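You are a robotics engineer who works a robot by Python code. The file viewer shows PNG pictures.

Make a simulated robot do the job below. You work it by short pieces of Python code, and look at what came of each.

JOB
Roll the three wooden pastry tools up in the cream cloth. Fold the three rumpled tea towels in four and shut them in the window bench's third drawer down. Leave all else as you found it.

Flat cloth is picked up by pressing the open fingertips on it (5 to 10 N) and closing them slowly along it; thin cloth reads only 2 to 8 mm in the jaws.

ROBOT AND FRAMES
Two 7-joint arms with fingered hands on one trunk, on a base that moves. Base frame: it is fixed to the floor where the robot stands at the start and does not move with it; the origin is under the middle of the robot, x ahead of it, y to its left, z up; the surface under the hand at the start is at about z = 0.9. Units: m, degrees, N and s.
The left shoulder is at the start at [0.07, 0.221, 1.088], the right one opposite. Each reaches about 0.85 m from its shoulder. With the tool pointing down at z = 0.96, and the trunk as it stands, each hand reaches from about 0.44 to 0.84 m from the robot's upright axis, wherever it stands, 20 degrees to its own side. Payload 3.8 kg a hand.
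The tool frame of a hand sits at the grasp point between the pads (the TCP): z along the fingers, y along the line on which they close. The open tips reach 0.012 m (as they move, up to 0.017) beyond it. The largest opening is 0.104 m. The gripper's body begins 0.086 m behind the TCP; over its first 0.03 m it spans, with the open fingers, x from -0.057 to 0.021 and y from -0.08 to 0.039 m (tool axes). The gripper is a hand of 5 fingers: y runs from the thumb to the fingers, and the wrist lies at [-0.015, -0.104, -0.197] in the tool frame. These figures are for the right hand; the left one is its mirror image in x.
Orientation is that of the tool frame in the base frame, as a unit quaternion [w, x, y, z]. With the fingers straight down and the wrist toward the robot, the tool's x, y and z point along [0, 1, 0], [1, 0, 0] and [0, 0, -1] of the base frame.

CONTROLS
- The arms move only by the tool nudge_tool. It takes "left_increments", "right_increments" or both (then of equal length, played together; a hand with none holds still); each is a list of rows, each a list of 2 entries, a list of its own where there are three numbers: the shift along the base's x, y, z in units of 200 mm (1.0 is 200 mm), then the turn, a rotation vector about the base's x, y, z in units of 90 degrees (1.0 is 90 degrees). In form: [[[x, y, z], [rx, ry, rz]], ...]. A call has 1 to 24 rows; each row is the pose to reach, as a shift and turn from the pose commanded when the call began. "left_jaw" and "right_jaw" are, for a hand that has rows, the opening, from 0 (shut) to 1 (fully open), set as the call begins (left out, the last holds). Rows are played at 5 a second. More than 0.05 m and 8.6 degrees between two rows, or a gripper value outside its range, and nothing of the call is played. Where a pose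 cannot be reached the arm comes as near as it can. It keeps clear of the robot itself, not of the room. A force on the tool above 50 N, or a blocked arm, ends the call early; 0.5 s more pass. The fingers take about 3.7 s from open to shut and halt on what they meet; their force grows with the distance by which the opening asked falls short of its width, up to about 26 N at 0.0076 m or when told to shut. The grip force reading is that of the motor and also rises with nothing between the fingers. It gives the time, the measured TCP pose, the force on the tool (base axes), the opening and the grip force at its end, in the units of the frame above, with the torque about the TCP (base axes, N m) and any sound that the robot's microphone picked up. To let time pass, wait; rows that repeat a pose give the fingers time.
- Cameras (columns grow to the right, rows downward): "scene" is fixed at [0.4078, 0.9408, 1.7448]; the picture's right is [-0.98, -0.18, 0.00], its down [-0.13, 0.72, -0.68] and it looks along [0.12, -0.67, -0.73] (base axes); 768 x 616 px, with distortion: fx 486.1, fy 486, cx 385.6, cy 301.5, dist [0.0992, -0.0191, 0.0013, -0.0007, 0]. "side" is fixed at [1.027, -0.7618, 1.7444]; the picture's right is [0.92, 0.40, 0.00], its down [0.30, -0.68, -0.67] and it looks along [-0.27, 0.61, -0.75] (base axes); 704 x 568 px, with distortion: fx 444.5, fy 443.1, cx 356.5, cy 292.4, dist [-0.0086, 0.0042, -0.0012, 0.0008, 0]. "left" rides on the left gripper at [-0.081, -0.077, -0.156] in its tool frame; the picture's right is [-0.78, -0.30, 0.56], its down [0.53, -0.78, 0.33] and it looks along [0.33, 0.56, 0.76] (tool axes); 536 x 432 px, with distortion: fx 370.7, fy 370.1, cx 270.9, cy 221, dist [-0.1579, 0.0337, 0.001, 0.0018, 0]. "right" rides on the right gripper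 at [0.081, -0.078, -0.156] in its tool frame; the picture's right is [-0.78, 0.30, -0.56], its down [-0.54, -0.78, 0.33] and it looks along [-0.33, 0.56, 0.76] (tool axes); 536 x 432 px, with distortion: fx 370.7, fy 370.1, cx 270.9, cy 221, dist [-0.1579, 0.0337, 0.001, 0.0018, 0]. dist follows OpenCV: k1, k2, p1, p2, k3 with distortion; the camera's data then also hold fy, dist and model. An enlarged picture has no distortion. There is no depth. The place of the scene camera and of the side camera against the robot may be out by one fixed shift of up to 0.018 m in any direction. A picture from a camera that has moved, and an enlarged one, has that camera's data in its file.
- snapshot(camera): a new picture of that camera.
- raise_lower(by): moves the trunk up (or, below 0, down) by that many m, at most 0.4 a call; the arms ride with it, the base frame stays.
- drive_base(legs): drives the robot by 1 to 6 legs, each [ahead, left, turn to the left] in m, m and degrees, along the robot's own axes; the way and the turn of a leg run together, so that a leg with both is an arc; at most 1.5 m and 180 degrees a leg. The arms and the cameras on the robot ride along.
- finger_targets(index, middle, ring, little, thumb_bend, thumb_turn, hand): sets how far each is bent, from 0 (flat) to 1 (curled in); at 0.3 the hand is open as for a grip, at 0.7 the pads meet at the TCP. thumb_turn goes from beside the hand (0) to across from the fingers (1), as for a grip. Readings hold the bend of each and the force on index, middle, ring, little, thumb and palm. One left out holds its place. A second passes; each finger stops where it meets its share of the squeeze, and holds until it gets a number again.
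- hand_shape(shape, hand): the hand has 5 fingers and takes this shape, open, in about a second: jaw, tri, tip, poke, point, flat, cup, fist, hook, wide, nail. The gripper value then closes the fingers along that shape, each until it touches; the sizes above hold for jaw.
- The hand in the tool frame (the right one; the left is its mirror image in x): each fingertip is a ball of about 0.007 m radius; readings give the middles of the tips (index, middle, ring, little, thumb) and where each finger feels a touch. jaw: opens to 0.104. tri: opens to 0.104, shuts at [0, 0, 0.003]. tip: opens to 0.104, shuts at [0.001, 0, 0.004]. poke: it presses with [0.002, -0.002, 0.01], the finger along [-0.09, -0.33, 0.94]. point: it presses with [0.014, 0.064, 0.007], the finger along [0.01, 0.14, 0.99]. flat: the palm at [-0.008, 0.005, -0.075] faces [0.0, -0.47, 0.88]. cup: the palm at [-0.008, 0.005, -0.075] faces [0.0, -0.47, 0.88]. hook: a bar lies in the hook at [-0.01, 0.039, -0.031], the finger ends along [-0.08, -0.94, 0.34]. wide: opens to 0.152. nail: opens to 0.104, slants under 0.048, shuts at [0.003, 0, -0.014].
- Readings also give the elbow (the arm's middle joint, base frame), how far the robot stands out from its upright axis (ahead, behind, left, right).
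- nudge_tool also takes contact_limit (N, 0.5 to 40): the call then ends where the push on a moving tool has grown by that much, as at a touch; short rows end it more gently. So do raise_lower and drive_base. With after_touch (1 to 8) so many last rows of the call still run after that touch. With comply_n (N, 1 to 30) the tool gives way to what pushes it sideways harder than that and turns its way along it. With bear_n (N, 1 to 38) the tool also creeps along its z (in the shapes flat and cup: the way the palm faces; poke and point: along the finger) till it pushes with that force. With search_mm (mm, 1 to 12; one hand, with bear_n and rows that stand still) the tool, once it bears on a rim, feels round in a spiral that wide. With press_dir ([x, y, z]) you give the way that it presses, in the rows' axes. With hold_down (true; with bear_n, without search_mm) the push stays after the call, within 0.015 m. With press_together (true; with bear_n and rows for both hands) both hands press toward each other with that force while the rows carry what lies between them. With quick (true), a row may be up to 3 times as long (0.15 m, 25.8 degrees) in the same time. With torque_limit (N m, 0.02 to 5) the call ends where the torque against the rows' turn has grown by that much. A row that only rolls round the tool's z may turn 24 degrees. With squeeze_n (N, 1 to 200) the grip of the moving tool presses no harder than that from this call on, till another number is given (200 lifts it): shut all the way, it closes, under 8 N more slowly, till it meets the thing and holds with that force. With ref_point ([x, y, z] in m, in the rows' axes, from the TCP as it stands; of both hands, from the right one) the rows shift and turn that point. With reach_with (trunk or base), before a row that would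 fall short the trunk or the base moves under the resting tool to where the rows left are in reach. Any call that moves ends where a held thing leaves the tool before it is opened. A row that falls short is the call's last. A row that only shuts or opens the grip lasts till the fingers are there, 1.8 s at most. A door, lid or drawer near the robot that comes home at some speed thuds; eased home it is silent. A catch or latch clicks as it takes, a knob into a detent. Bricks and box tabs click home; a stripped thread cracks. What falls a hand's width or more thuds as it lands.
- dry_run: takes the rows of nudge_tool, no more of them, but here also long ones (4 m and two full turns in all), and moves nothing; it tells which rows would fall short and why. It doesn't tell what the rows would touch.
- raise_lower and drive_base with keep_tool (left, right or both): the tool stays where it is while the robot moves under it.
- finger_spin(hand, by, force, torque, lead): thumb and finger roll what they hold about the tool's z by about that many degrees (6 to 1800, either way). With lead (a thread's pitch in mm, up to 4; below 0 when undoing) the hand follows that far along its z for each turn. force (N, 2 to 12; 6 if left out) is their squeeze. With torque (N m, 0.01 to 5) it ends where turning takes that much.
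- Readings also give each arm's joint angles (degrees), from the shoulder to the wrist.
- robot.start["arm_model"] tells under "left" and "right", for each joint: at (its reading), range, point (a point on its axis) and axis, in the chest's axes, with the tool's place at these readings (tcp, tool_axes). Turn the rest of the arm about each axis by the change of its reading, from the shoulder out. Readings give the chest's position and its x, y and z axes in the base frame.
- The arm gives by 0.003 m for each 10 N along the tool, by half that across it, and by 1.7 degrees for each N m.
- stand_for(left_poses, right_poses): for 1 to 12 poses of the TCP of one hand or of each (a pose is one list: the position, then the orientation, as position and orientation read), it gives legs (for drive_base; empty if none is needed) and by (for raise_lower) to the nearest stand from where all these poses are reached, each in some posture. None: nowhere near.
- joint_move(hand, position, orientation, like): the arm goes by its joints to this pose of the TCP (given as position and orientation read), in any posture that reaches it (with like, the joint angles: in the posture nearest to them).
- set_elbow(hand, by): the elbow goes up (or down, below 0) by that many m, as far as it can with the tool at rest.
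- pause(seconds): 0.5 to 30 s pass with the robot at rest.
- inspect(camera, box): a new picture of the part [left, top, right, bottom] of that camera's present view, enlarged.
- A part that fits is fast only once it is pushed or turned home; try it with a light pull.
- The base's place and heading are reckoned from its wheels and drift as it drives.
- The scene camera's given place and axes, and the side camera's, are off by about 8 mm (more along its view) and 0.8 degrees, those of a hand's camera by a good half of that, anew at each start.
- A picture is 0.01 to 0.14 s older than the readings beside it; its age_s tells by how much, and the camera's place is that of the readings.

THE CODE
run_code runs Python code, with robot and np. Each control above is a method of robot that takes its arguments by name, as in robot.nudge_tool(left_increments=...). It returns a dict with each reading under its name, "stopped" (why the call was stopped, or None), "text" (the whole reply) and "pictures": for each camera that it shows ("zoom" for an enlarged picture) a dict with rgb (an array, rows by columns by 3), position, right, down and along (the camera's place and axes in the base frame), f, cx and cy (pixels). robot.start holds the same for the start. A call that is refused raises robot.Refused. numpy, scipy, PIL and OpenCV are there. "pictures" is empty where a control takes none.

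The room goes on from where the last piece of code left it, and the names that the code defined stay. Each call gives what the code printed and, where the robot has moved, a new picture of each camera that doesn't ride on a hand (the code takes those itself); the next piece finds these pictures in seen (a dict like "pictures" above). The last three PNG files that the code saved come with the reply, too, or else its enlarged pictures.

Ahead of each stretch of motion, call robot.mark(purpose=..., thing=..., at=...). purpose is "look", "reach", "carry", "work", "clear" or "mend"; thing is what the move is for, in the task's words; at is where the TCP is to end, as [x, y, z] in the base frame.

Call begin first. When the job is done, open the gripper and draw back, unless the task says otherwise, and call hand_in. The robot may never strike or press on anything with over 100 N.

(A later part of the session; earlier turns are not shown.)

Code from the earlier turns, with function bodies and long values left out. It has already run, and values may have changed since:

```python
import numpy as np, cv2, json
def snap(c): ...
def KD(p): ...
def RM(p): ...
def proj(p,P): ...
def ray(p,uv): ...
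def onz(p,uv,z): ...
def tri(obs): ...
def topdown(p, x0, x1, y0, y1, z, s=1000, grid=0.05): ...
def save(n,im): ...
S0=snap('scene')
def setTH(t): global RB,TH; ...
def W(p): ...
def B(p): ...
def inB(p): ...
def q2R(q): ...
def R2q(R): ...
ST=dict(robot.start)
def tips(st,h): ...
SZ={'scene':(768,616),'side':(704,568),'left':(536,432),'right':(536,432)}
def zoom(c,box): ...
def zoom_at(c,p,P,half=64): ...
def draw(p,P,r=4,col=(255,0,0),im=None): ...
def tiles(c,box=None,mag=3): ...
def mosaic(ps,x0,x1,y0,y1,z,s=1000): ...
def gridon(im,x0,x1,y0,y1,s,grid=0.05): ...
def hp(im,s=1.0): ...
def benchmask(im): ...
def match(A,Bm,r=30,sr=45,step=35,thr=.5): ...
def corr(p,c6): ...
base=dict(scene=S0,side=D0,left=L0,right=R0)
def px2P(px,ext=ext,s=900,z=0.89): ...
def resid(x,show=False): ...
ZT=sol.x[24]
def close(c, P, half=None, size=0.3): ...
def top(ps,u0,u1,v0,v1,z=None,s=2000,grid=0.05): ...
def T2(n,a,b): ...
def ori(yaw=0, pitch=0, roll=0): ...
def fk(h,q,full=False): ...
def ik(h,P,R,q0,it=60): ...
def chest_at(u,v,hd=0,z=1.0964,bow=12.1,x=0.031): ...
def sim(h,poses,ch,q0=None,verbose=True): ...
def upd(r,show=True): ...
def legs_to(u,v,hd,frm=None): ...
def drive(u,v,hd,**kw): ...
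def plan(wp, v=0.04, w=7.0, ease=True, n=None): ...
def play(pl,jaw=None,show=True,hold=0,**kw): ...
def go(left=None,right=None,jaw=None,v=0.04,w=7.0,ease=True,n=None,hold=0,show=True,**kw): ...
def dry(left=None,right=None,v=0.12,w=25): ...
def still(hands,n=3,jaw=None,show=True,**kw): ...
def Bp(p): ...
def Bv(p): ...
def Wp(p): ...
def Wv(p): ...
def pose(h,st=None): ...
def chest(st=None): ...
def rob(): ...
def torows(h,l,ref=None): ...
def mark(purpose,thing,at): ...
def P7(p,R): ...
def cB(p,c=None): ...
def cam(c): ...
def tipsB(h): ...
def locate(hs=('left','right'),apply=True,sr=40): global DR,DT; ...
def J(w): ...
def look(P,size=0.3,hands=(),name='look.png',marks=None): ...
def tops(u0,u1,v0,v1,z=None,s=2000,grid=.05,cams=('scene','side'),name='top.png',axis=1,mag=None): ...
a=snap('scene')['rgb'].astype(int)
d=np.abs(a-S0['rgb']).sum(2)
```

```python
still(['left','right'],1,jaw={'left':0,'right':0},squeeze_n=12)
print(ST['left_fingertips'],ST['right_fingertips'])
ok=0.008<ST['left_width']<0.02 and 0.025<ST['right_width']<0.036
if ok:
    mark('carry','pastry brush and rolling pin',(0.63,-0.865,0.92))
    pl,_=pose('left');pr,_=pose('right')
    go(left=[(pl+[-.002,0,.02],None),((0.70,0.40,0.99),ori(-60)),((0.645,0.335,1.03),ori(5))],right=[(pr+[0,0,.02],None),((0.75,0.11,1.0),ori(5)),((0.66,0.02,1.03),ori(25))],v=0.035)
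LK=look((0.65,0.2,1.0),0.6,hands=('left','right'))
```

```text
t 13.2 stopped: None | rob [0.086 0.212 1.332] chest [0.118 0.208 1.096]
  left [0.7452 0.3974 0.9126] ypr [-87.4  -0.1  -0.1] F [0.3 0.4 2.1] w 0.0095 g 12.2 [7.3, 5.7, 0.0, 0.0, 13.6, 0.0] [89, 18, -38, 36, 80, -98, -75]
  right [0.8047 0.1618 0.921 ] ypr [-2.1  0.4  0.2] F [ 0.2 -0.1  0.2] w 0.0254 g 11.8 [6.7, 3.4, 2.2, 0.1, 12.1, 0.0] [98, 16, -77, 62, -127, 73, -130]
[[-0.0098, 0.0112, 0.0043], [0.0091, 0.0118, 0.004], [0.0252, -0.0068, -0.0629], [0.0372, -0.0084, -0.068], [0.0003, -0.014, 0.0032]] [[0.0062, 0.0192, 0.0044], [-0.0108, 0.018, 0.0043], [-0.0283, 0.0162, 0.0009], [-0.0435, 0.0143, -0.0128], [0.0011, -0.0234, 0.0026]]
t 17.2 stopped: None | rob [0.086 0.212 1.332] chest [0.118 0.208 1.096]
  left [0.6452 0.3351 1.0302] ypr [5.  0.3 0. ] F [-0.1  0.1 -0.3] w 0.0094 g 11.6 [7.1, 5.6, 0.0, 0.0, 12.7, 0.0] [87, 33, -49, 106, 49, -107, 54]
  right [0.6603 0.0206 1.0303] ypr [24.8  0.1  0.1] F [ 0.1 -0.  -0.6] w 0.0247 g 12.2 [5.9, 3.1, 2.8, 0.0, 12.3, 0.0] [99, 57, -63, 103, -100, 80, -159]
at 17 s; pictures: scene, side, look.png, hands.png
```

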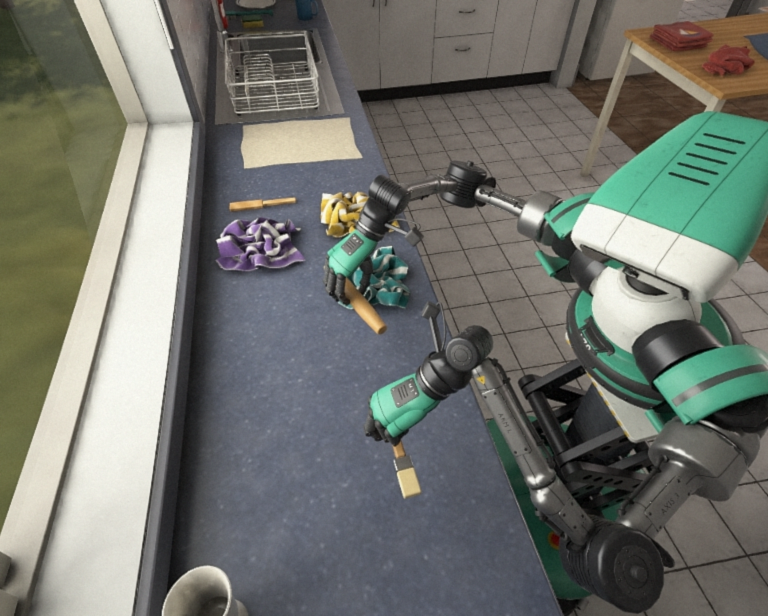

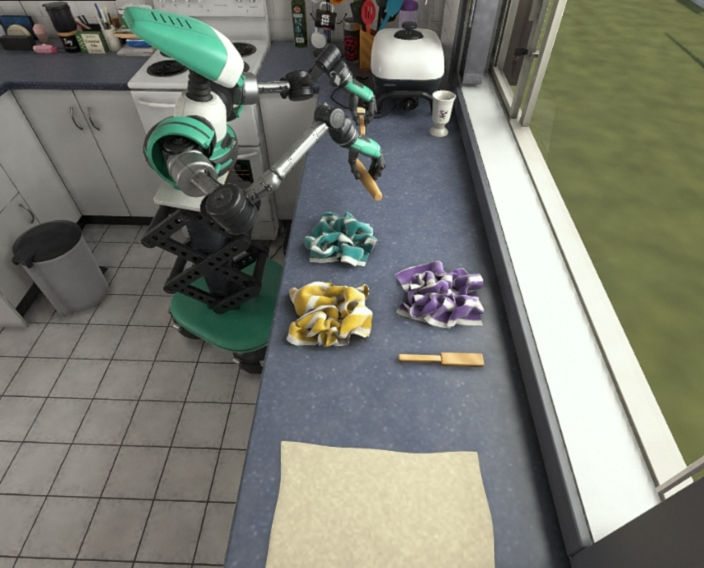

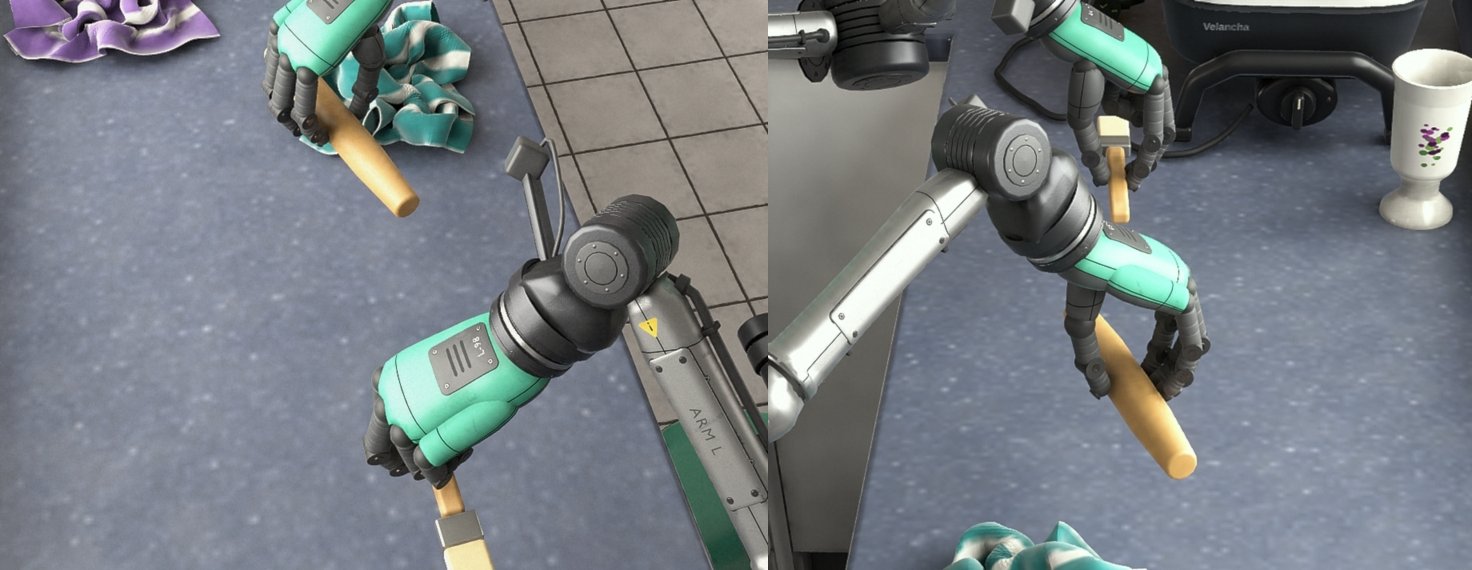

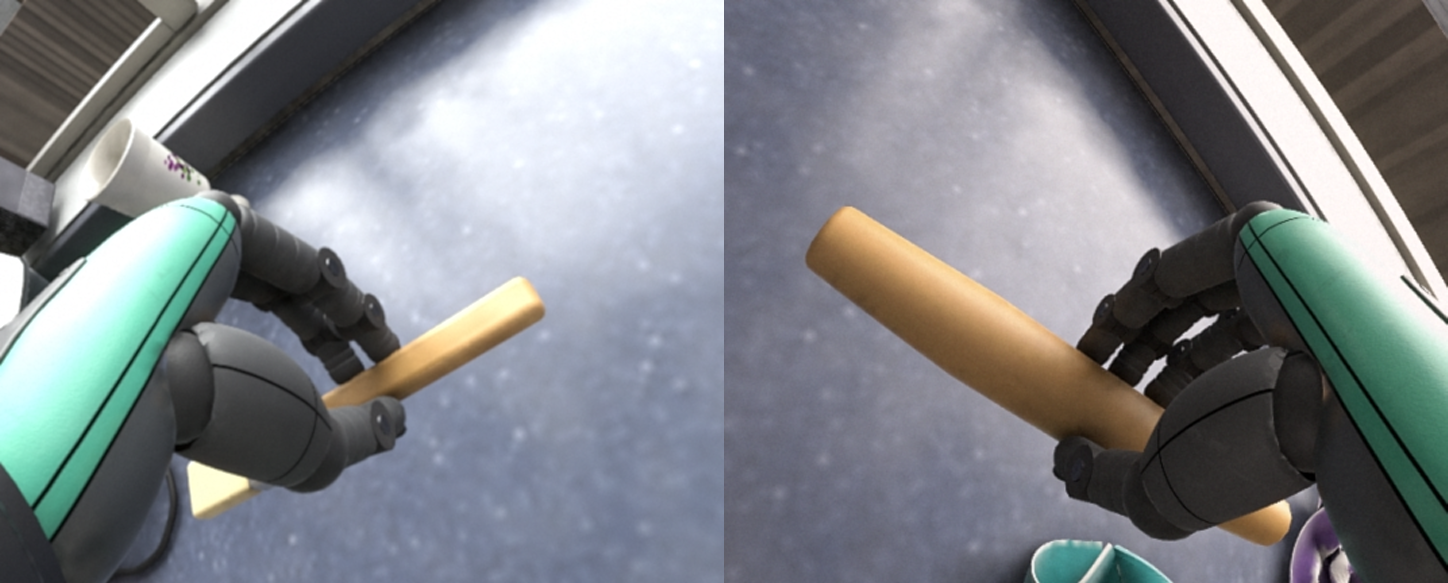

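```python
r0=rob(); mid=(0.065,-0.33,r0[2])
r=upd(robot.drive_base(legs=[legs_to(*mid),legs_to(0.09,-0.55,-31,frm=mid)]))
print(ST['stands out'])
locate()
LK=look((0.68,-0.82,0.93),0.5,hands=('left','right'))
```

```text
t 22.7 stopped: None | rob [  0.099  -0.572 -31.068] chest [ 0.125 -0.588  1.096]
  left [ 0.6388 -0.7626  1.0299] ypr [-27.4   0.3   0. ] F [ 0.2 -0.1 -0.4] w 0.0095 g 11.4 [7.5, 5.1, 0.0, 0.0, 12.6, 0.1] [87, 33, -49, 106, 49, -107, 54]
  right [ 0.4837 -1.0364  1.0299] ypr [-7.5  0.1  0.2] F [-0.  -0.1 -1. ] w 0.0216 g 11.4 [6.0, 2.9, 2.4, 0.1, 11.7, 0.0] [99, 56, -63, 103, -100, 80, -159]
[0.63, 0.38, 0.44, 0.53]
left n 19 inl 19 shift [-0.0077  0.0185] at [ 0.74 -0.74] rot -0.29 scale 0.9980
right few matches 1
fit rot -0.29 shift [-0.0077  0.0185] rms 0.0003
at 23 s; pictures: scene, side, look.png, hands.png
```

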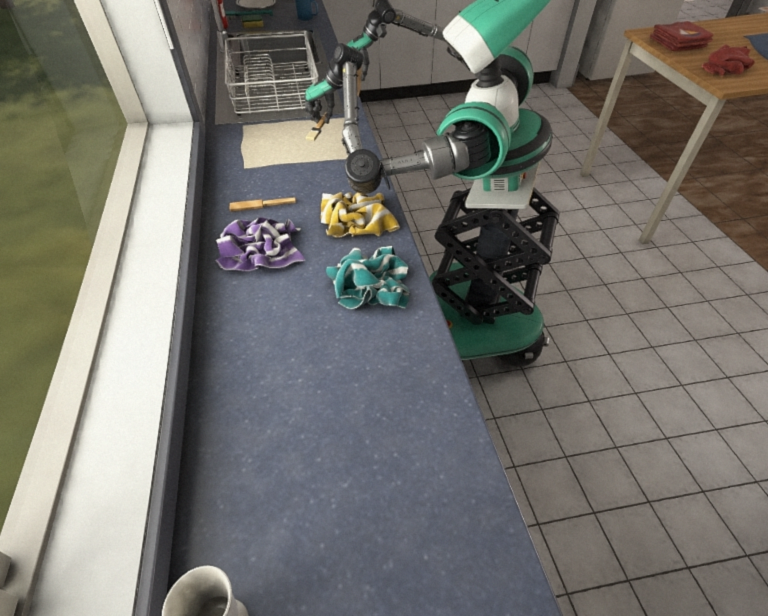

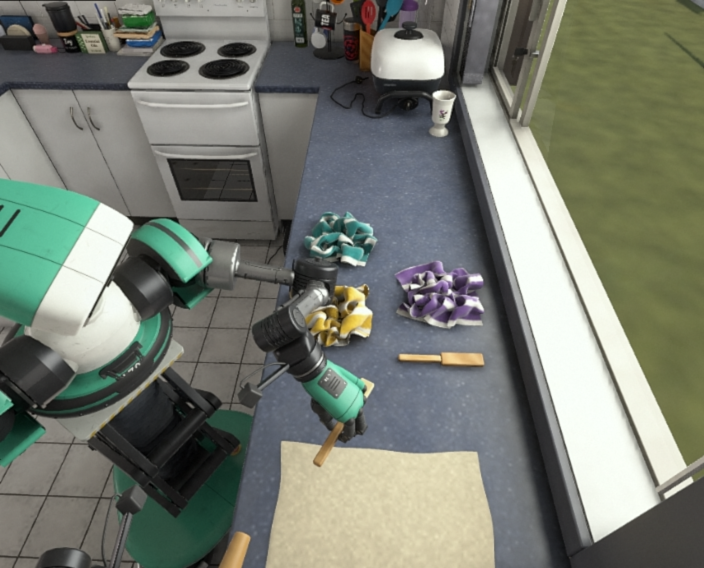

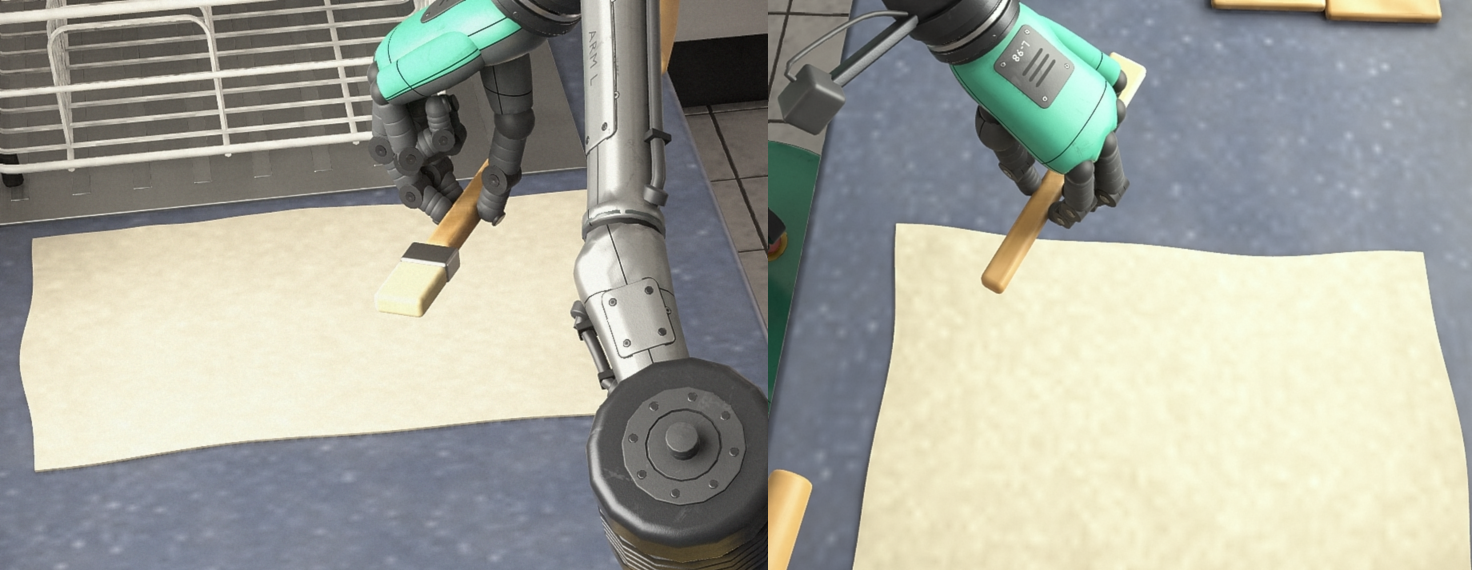

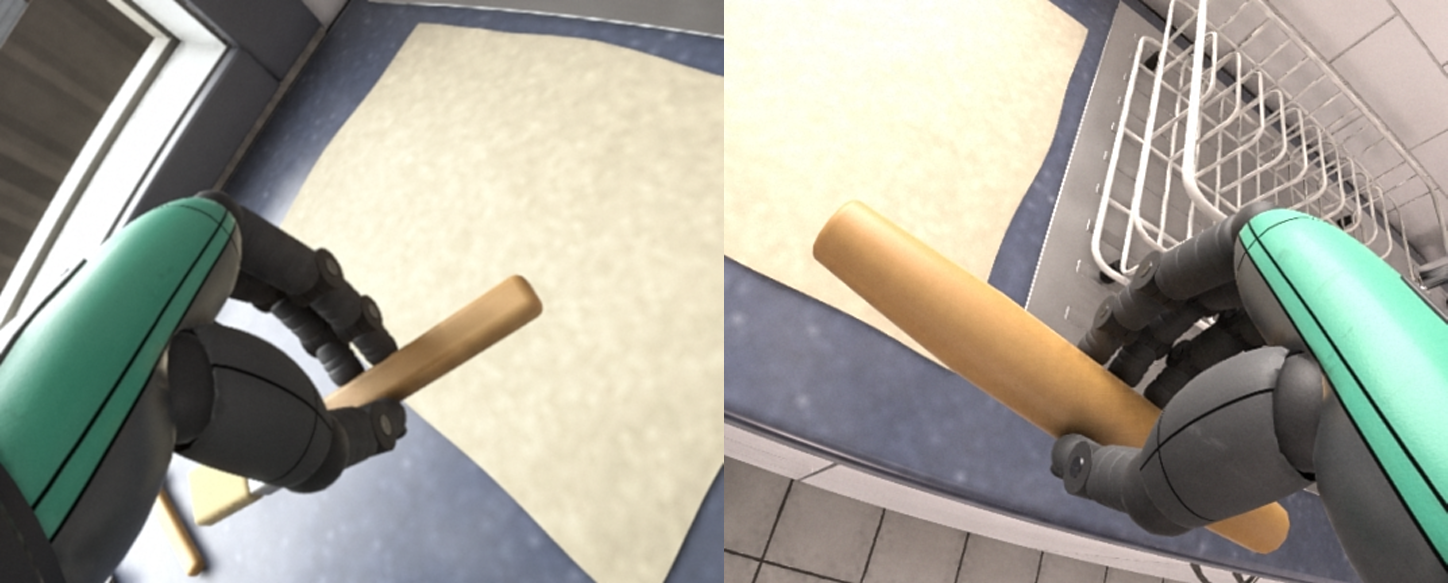

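```python
print('elbows',Bp(ST['left_elbow']).round(3),Bp(ST['right_elbow']).round(3),rob())
o=tops(0.46,0.96,-1.08,-0.66,s=1100,cams=('scene','side','left'))
pr=LK['right']; sd=cam('side')
zs=close('side',(0.5,-0.93,1.015),size=0.15); save('a.png',draw(zs,np.vstack([tipsB('right')])))
def intool(h,P): p,R=pose(h); return (np.array(P)-p)@R
for dz in(0,0.004,0.008):
    e=onz(pr,[(83,171),(398.5,390)],pose('right')[0][2]+dz); print(dz,intool('right',e).round(4),np.linalg.norm(e[0]-e[1]).round(4))
a,r1=tri([(LK['scene'],(400,305)),(LK['side'],(1132-768,63))]); b,r2=tri([(LK['left'],(532/1.35,296/1.35)),(LK['side'],(992-768,285))])
print(intool('left',[a,b]).round(4),r1,r2)
```

```text
elbows [ 0.556 -0.409  1.041] [ 0.074 -1.065  1.091] [  0.09201728  -0.55003623 -31.35405337]
0 [[ 0.1051  0.001   0.0004]
 [-0.0977 -0.0138 -0.0004]] 0.2034
0.004 [[ 0.1045 -0.001  -0.0036]
 [-0.0928 -0.0154 -0.0044]] 0.1979
0.008 [[ 0.1039 -0.003  -0.0076]
 [-0.0879 -0.0171 -0.0084]] 0.1924
[[ 0.1088 -0.0022  0.0068]
 [-0.0668 -0.0009  0.0067]] [0.002 0.002] [0.0006 0.0006]
at 23 s; pictures: top.png, a.png
```

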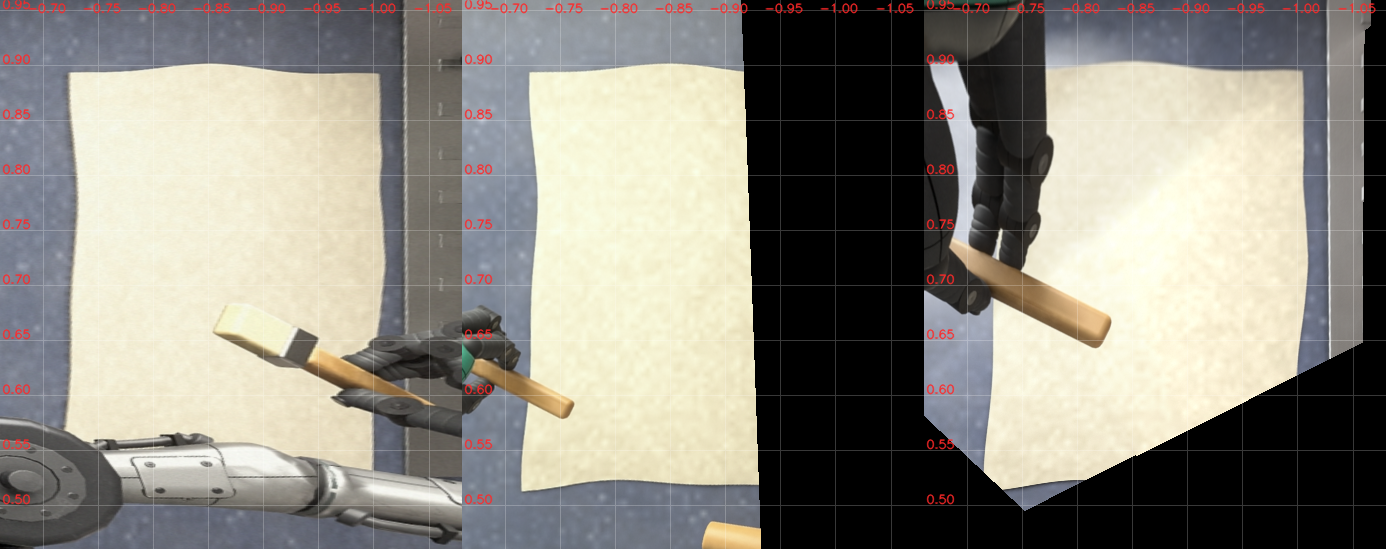

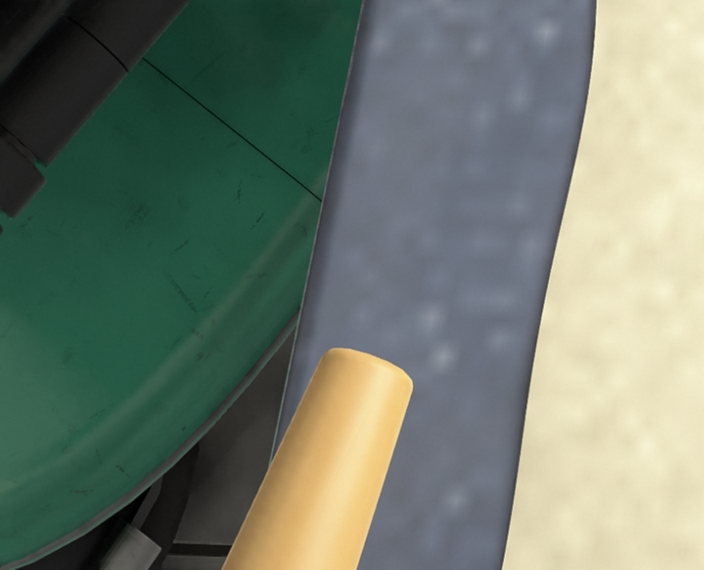

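```python
X,r_=tri([(LK['right'],(83,171)),(zs,(370,372))]); print('pin left end in tool',intool('right',X).round(4),r_)
Lp=[((0.622,-0.865,0.975),ori(-4)),((0.62,-0.884,0.926),ori(0))]; Rp=[((0.465,-1.09,1.04),ori(-7)),((0.46,-1.105,1.04),ori(-7))]
r=dry(left=Lp,right=Rp)
if 'every row' in r['text']:
    mark('carry','pastry brush',(0.62,-0.884,0.915))
    go(left=Lp,right=Rp,v=0.03)
    print(Bp(ST['left_elbow']))
    go(left=[((0.62,-0.884,0.910),None)],v=0.003,ease=False,contact_limit=2.0)
LK=look((0.62,-0.85,0.92),0.35,hands=('left',))
```

```text
pin left end in tool [0.1087 0.0096 0.0169] [0.001 0.001]
dry: right hand would fall short: row 2 (row 2: joint 7 at its end (1 is at the shoulder); short by 0.013 m and 0.0 degrees; another posture of the arm reaches the last pose; with reach_with the robot looks for a place from which the rows are in reach)
left fingertips at the last pose, as now bent (base frame): [[0.929, -0.601, 0.923], [0.923, -0.585, 0.923], [0.903, -0.576, 0.992], [0.897, -0.565, 0.998], [0.902, -0.603, 0.924]]
right fingertips at the last pose, as now bent (base frame): [[0.868, -0.852, 1.036], [0.871, -0.869, 1.036], [0.874, -0.886, 1.04], [0.877, -0.901, 1.052], [0.829, -0.869, 1.037]]
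at 23 s; pictures: scene, side, look.png, hands.png
```

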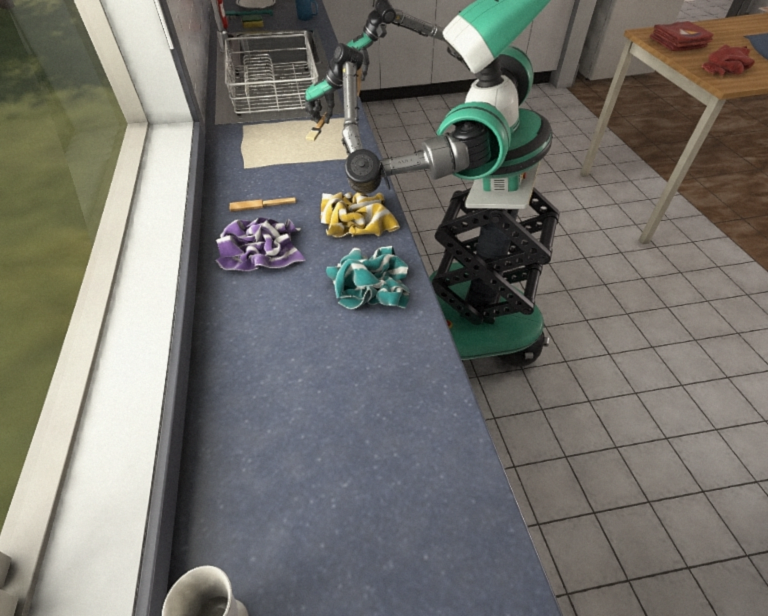

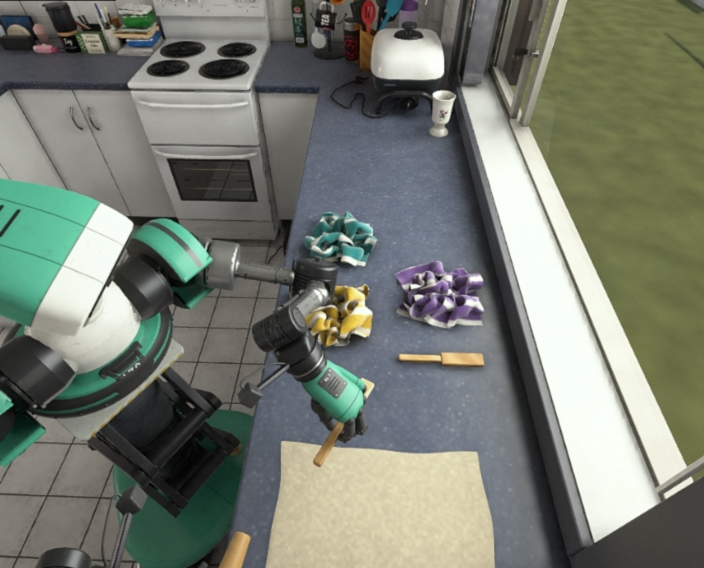

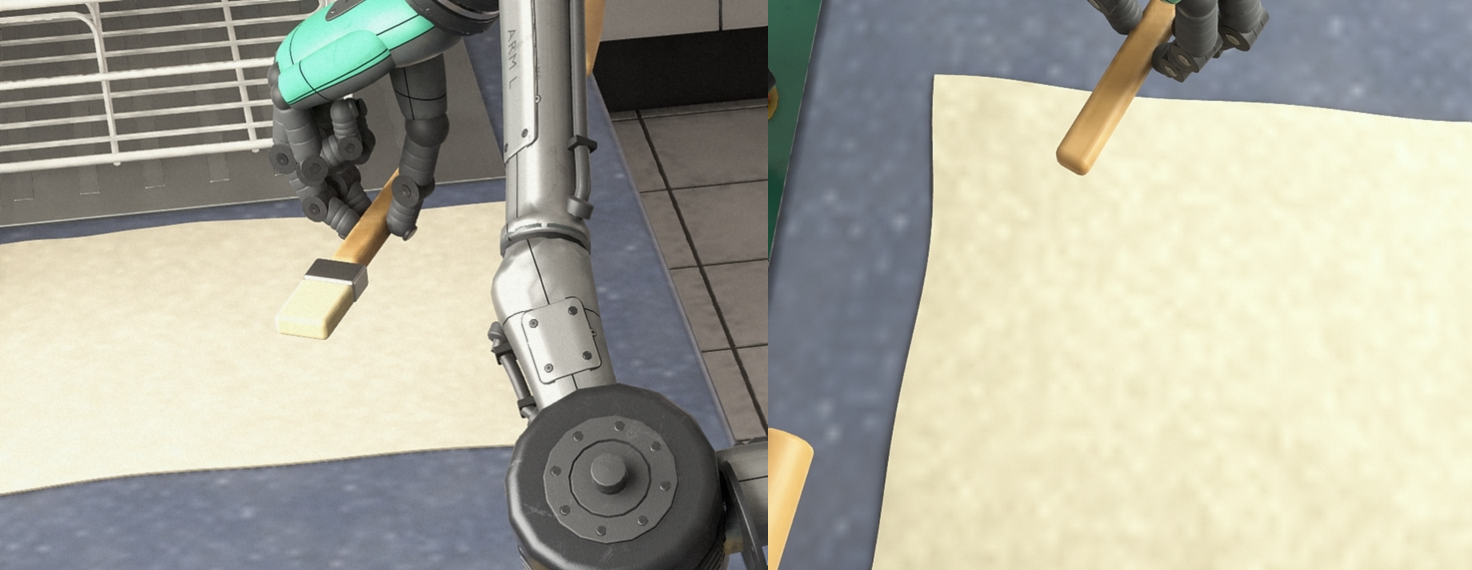

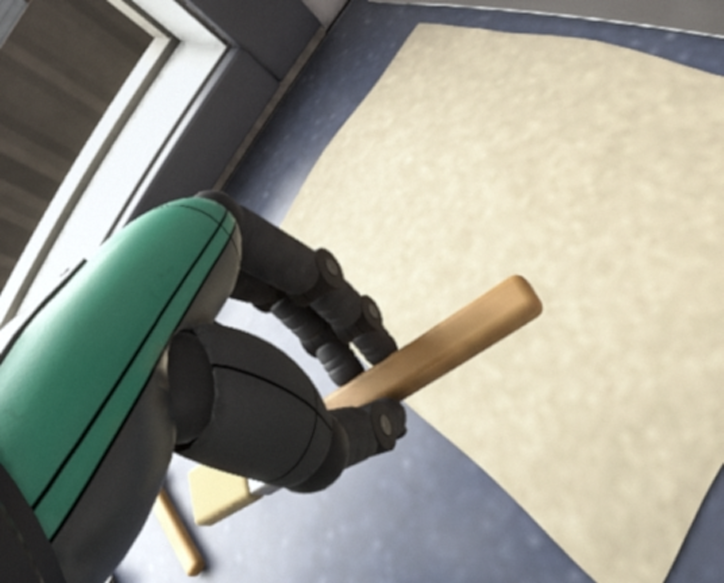

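```python
d=ray(LK['right'] if 'right' in LK else pr,[(398.5,390)])[0]
ts=np.linspace(0.15,0.4,500); Ps=pr['position']+ts[:,None]*d; e=np.abs(np.linalg.norm(Ps-X,axis=1)-0.218)
print('pin right end in tool',[intool('right',Ps[i]).round(4) for i in range(1,499) if e[i]<e[i-1] and e[i]<e[i+1]])
Rp=[((0.46,-1.09,1.04),ori(-18)),((0.45,-1.11,1.04),ori(-22))]
r=dry(left=Lp,right=Rp)
if 'every row' in r['text']:
    mark('carry','pastry brush',(0.62,-0.884,0.915))
    go(left=Lp,right=Rp,v=0.03)
    print(Bp(ST['left_elbow']))
    go(left=[((0.62,-0.884,0.910),None)],v=0.003,ease=False,contact_limit=2.0)
LK=look((0.62,-0.85,0.92),0.35,hands=('left','right'))
```

```text
pin right end in tool [array([-0.1084, -0.0102,  0.0083])]
dry: every row is in reach
left fingertips at the last pose, as now bent (base frame): [[0.929, -0.601, 0.923], [0.923, -0.585, 0.923], [0.903, -0.576, 0.992], [0.897, -0.565, 0.998], [0.902, -0.603, 0.924]]
right fingertips at the last pose, as now bent (base frame): [[0.862, -0.866, 1.036], [0.861, -0.883, 1.036], [0.859, -0.9, 1.04], [0.859, -0.915, 1.052], [0.82, -0.872, 1.037]]
t 25.7 stopped: None | rob [  0.092  -0.55  -31.354] chest [ 0.119 -0.565  1.096]
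  left [ 0.6203 -0.8825  0.9265] ypr [ 0.1 -0.1 -0.2] F [ 0.1 -0.  -0.4] w 0.0095 g 11.9 [7.1, 5.6, 0.1, 0.1, 12.9, 0.0] [97, 7, -76, 73, 44, -102, 89]
  right [ 0.4506 -1.1093  1.0401] ypr [-22.1  -0.2  -0.2] F [ 0.2  0.1 -0.7] w 0.0216 g 11.8 [6.4, 3.0, 2.2, 0.1, 11.8, 0.0] [100, 61, -62, 95, -104, 82, -158]
[ 0.52145406 -0.54307207  1.0679    ]
t 27.6 stopped: stopped in row 6 (left hand): the force on the tool changed by as much as was asked; the commanded pose now lies on the row's line, as far along as the tool got | rob [  0.092  -0.55  -31.354] chest [ 0.119 -0.565  1.096]
  left [ 0.6194 -0.8846  0.9149] ypr [ 0.1 -0.1 -0.2] F [-0.  -0.1  0. ] w 0.0092 g 12.3 [6.2, 6.1, 0.0, 0.0, 12.3, 0.0] [96, 7, -77, 73, 43, -102, 89]
  right [ 0.4504 -1.1092  1.0401] ypr [-22.1  -0.2  -0.2] F [ 0.1 -0.2 -1. ] w 0.0217 g 12.2 [7.1, 2.6, 1.5, 0.0, 11.6, 0.0] [100, 61, -62, 95, -104, 82, -158]
at 28 s; pictures: scene, side, look.png, hands.png
```

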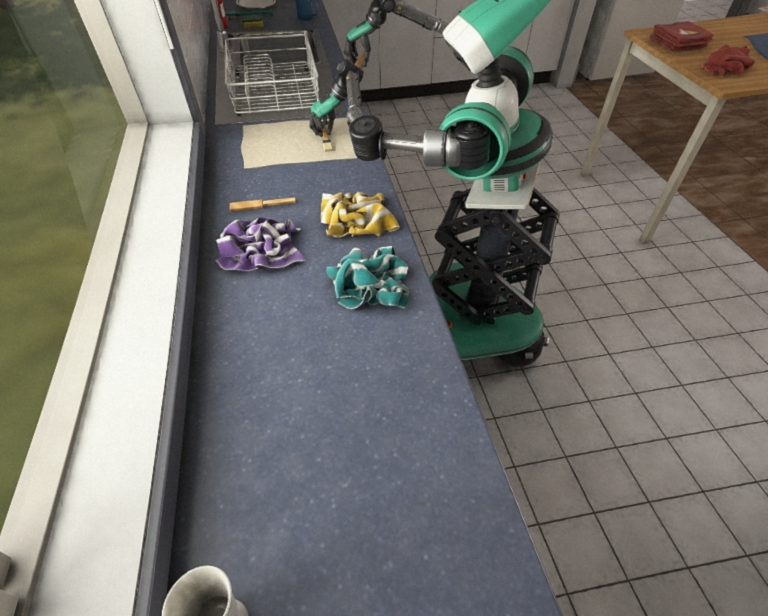

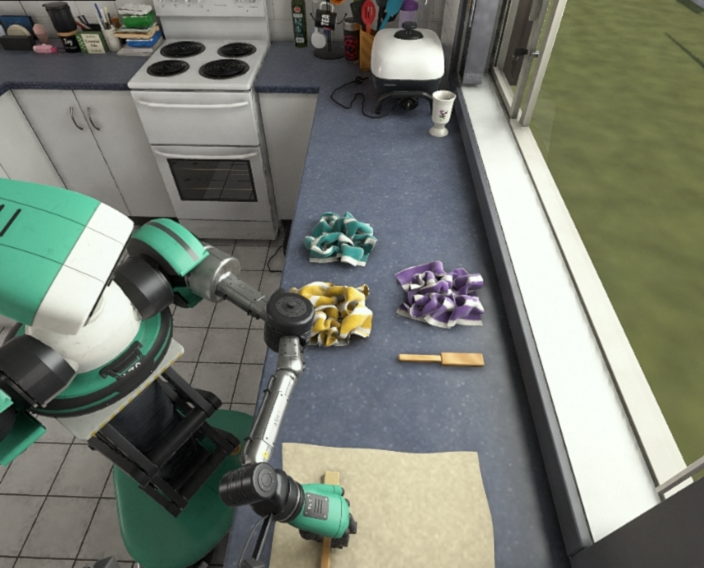

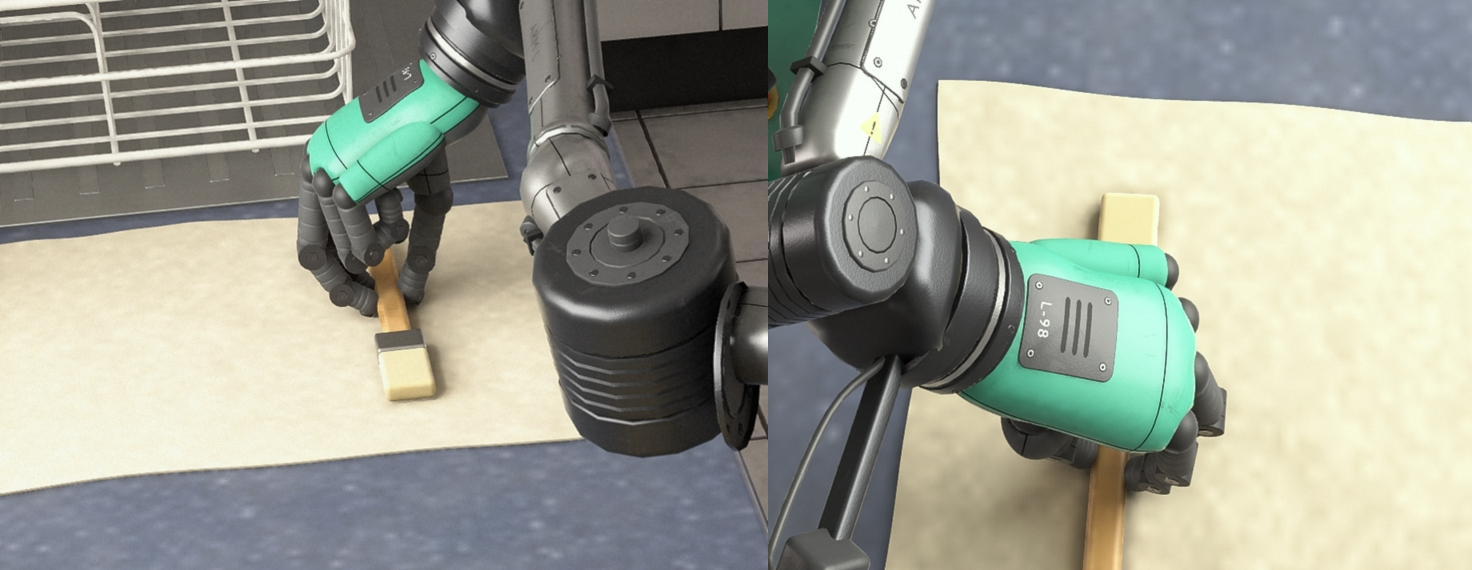

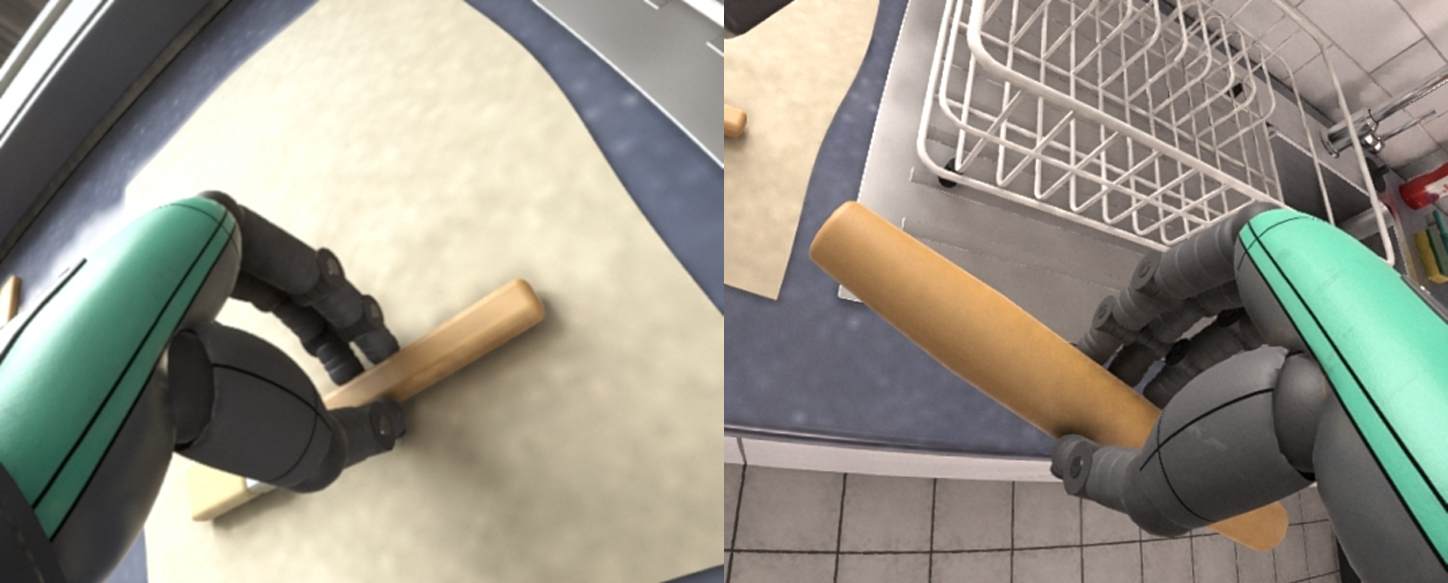

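```python
pl,_=pose('left'); prr,Rr=pose('right')
Lp=[(pl+[0,0,.03],None),((0.70,-0.72,1.0),ori(-35)),((0.80,-0.55,0.98),ori(-80)),((0.822,-0.5145,0.935),ori(-90))]
Rp=[(prr,None),((0.48,-1.07,1.04),ori(-18)),((0.61,-0.91,1.0),ori(-2)),((0.678,-0.864,0.945),ori(4.5))]
r=dry(left=Lp,right=Rp)
if 'every row' in r['text']:
    mark('clear','pastry brush',pl+[0,0,.03])
    still(['left'],1,jaw={'left':J(0.034)},show=False)
    mark('reach','spatula',(0.822,-0.5145,0.914))
    go(left=Lp,right=Rp,v=0.035)
    locate(('left',),apply=False)
LK=look((0.72,-0.70,0.92),0.55,hands=('left','right'),marks=np.vstack([tipsB('left')[[0,1,4]],tipsB('right')[[0,1,4]],[(0.748,-0.5145,0.909),(0.842,-0.5145,0.909)]]))
```

```text
dry: every row is in reach
left fingertips at the last pose, as now bent (base frame): [[0.961, -0.193, 0.93], [0.977, -0.187, 0.93], [0.986, -0.167, 0.999], [0.997, -0.161, 1.005], [0.959, -0.166, 0.931]]
right fingertips at the last pose, as now bent (base frame): [[0.976, -0.545, 0.941], [0.984, -0.56, 0.941], [0.989, -0.576, 0.945], [0.995, -0.59, 0.957], [0.942, -0.569, 0.942]]
t 33.3 stopped: None | rob [  0.092  -0.55  -31.354] chest [ 0.119 -0.565  1.096]
  left [ 0.8218 -0.5144  0.9344] ypr [-90.3   0.1   0.1] F [0.  0.1 0. ] w 0.0342 g 0.1 [0.1, 0.1, 0.2, 0.1, 0.0, 0.0] [86, 57, -52, 58, 102, -87, -60]
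  right [ 0.6784 -0.8636  0.9453] ypr [ 4.6 -0.1  0.1] F [ 0.   0.  -0.7] w 0.0226 g 11.6 [6.6, 2.8, 1.6, 0.0, 11.6, 0.0] [98, 14, -72, 66, -110, 67, -165]
left n 97 inl 84 shift [ 0.0007 -0.0019] at [ 0.74 -0.61] rot 0.25 scale 0.9997
fit rot 0.25 shift [ 0.0007 -0.0019] rms 0.0002
at 33 s; pictures: scene, side, look.png, hands.png
```

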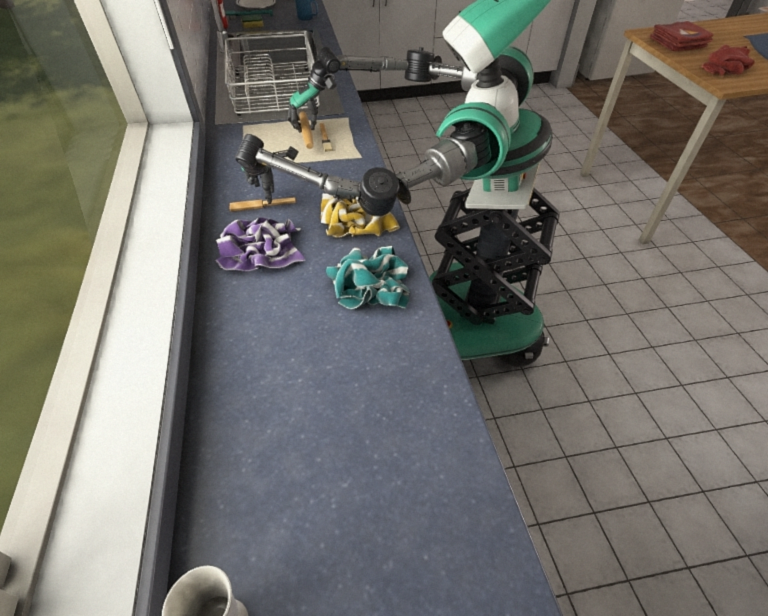

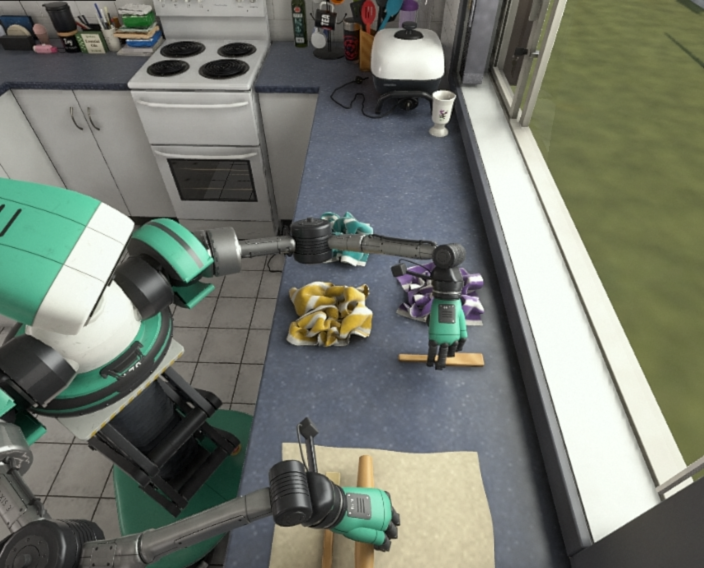

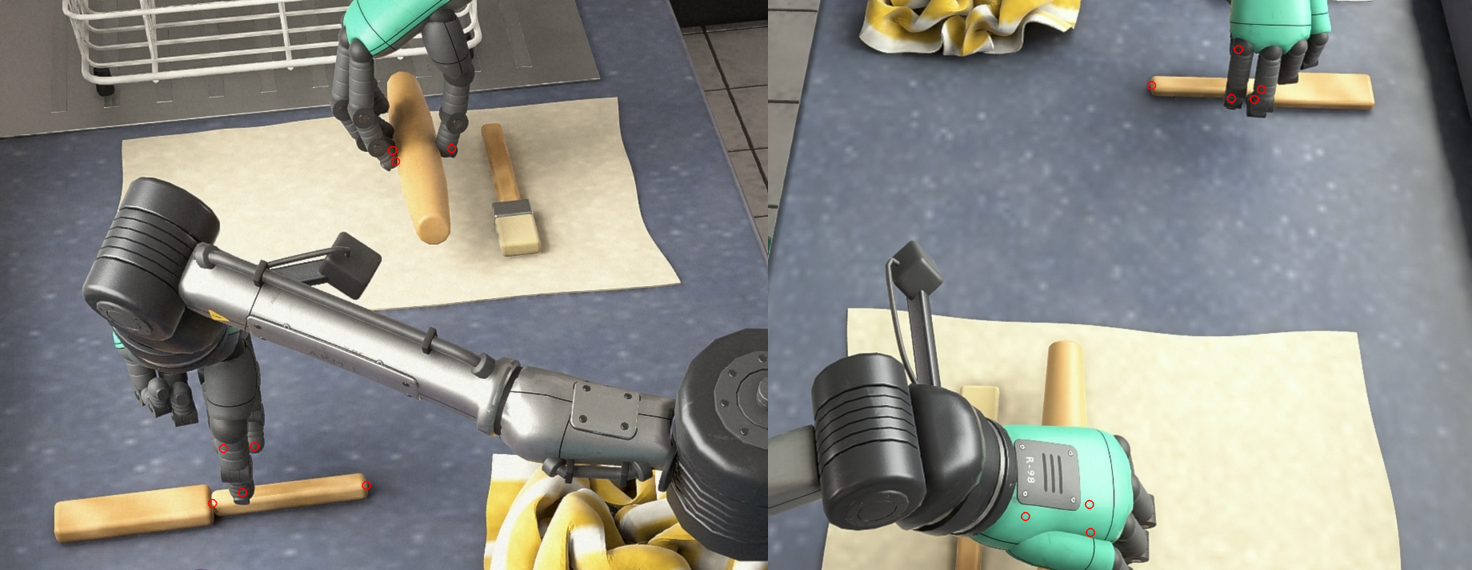

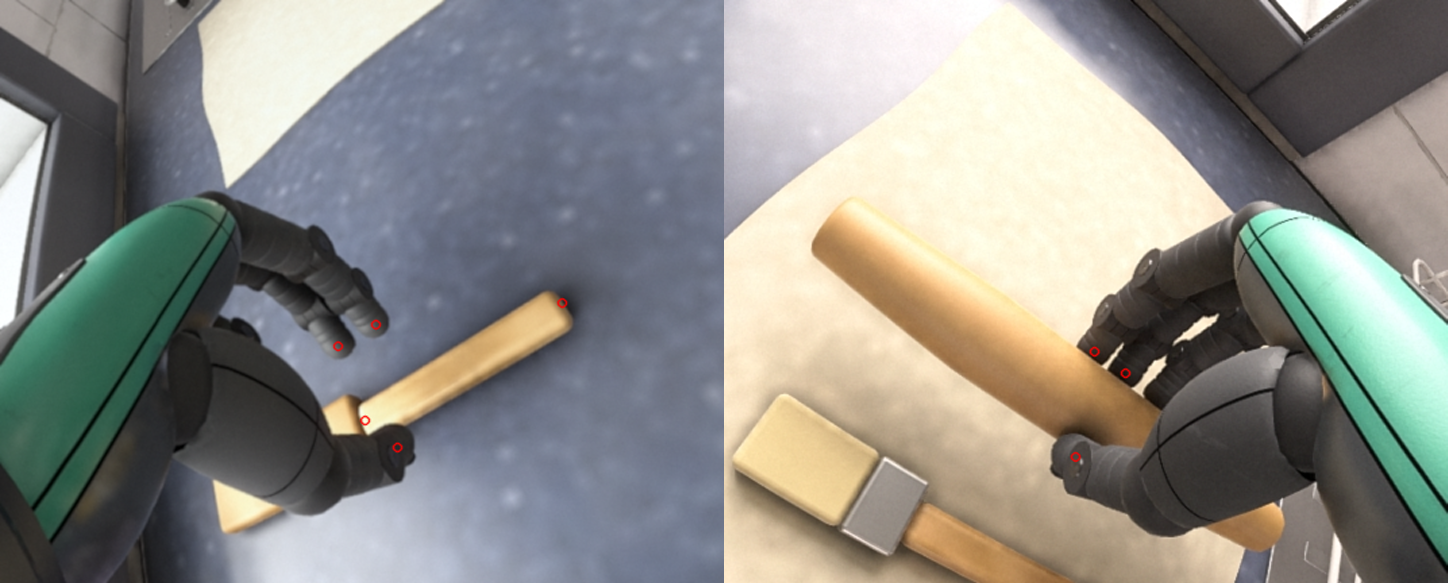

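```python
mark('carry','rolling pin',(0.678,-0.864,0.92))
go(left=[((0.821,-0.5125,0.9125),ori(-90))],right=[((0.678,-0.864,0.916),ori(4.5))],v=0.004,ease=False,contact_limit=2.0)
LK=look((0.72,-0.70,0.92),0.5,hands=('left','right'))
```

```text
t 35.3 stopped: stopped in row 8 (right hand): the force on the tool changed by as much as was asked; the commanded pose now lies on the row's line, as far along as the tool got | rob [  0.092  -0.55  -31.354] chest [ 0.119 -0.565  1.096]
  left [ 0.8212 -0.5129  0.9187] ypr [-89.7   0.    0.1] F [0.2 0.  0.1] w 0.0342 g 0.1 [0.0, 0.0, 0.0, 0.0, 0.1, 0.1] [84, 58, -52, 59, 102, -85, -60]
  right [ 0.6781 -0.8641  0.9237] ypr [4.4 0.1 0.1] F [ 0.2 -0.5  0.5] w 0.0231 g 11.6 [6.8, 2.8, 1.9, 0.0, 12.1, 0.0] [96, 14, -73, 67, -111, 65, -165]
at 35 s; pictures: scene, side, look.png, hands.png
```

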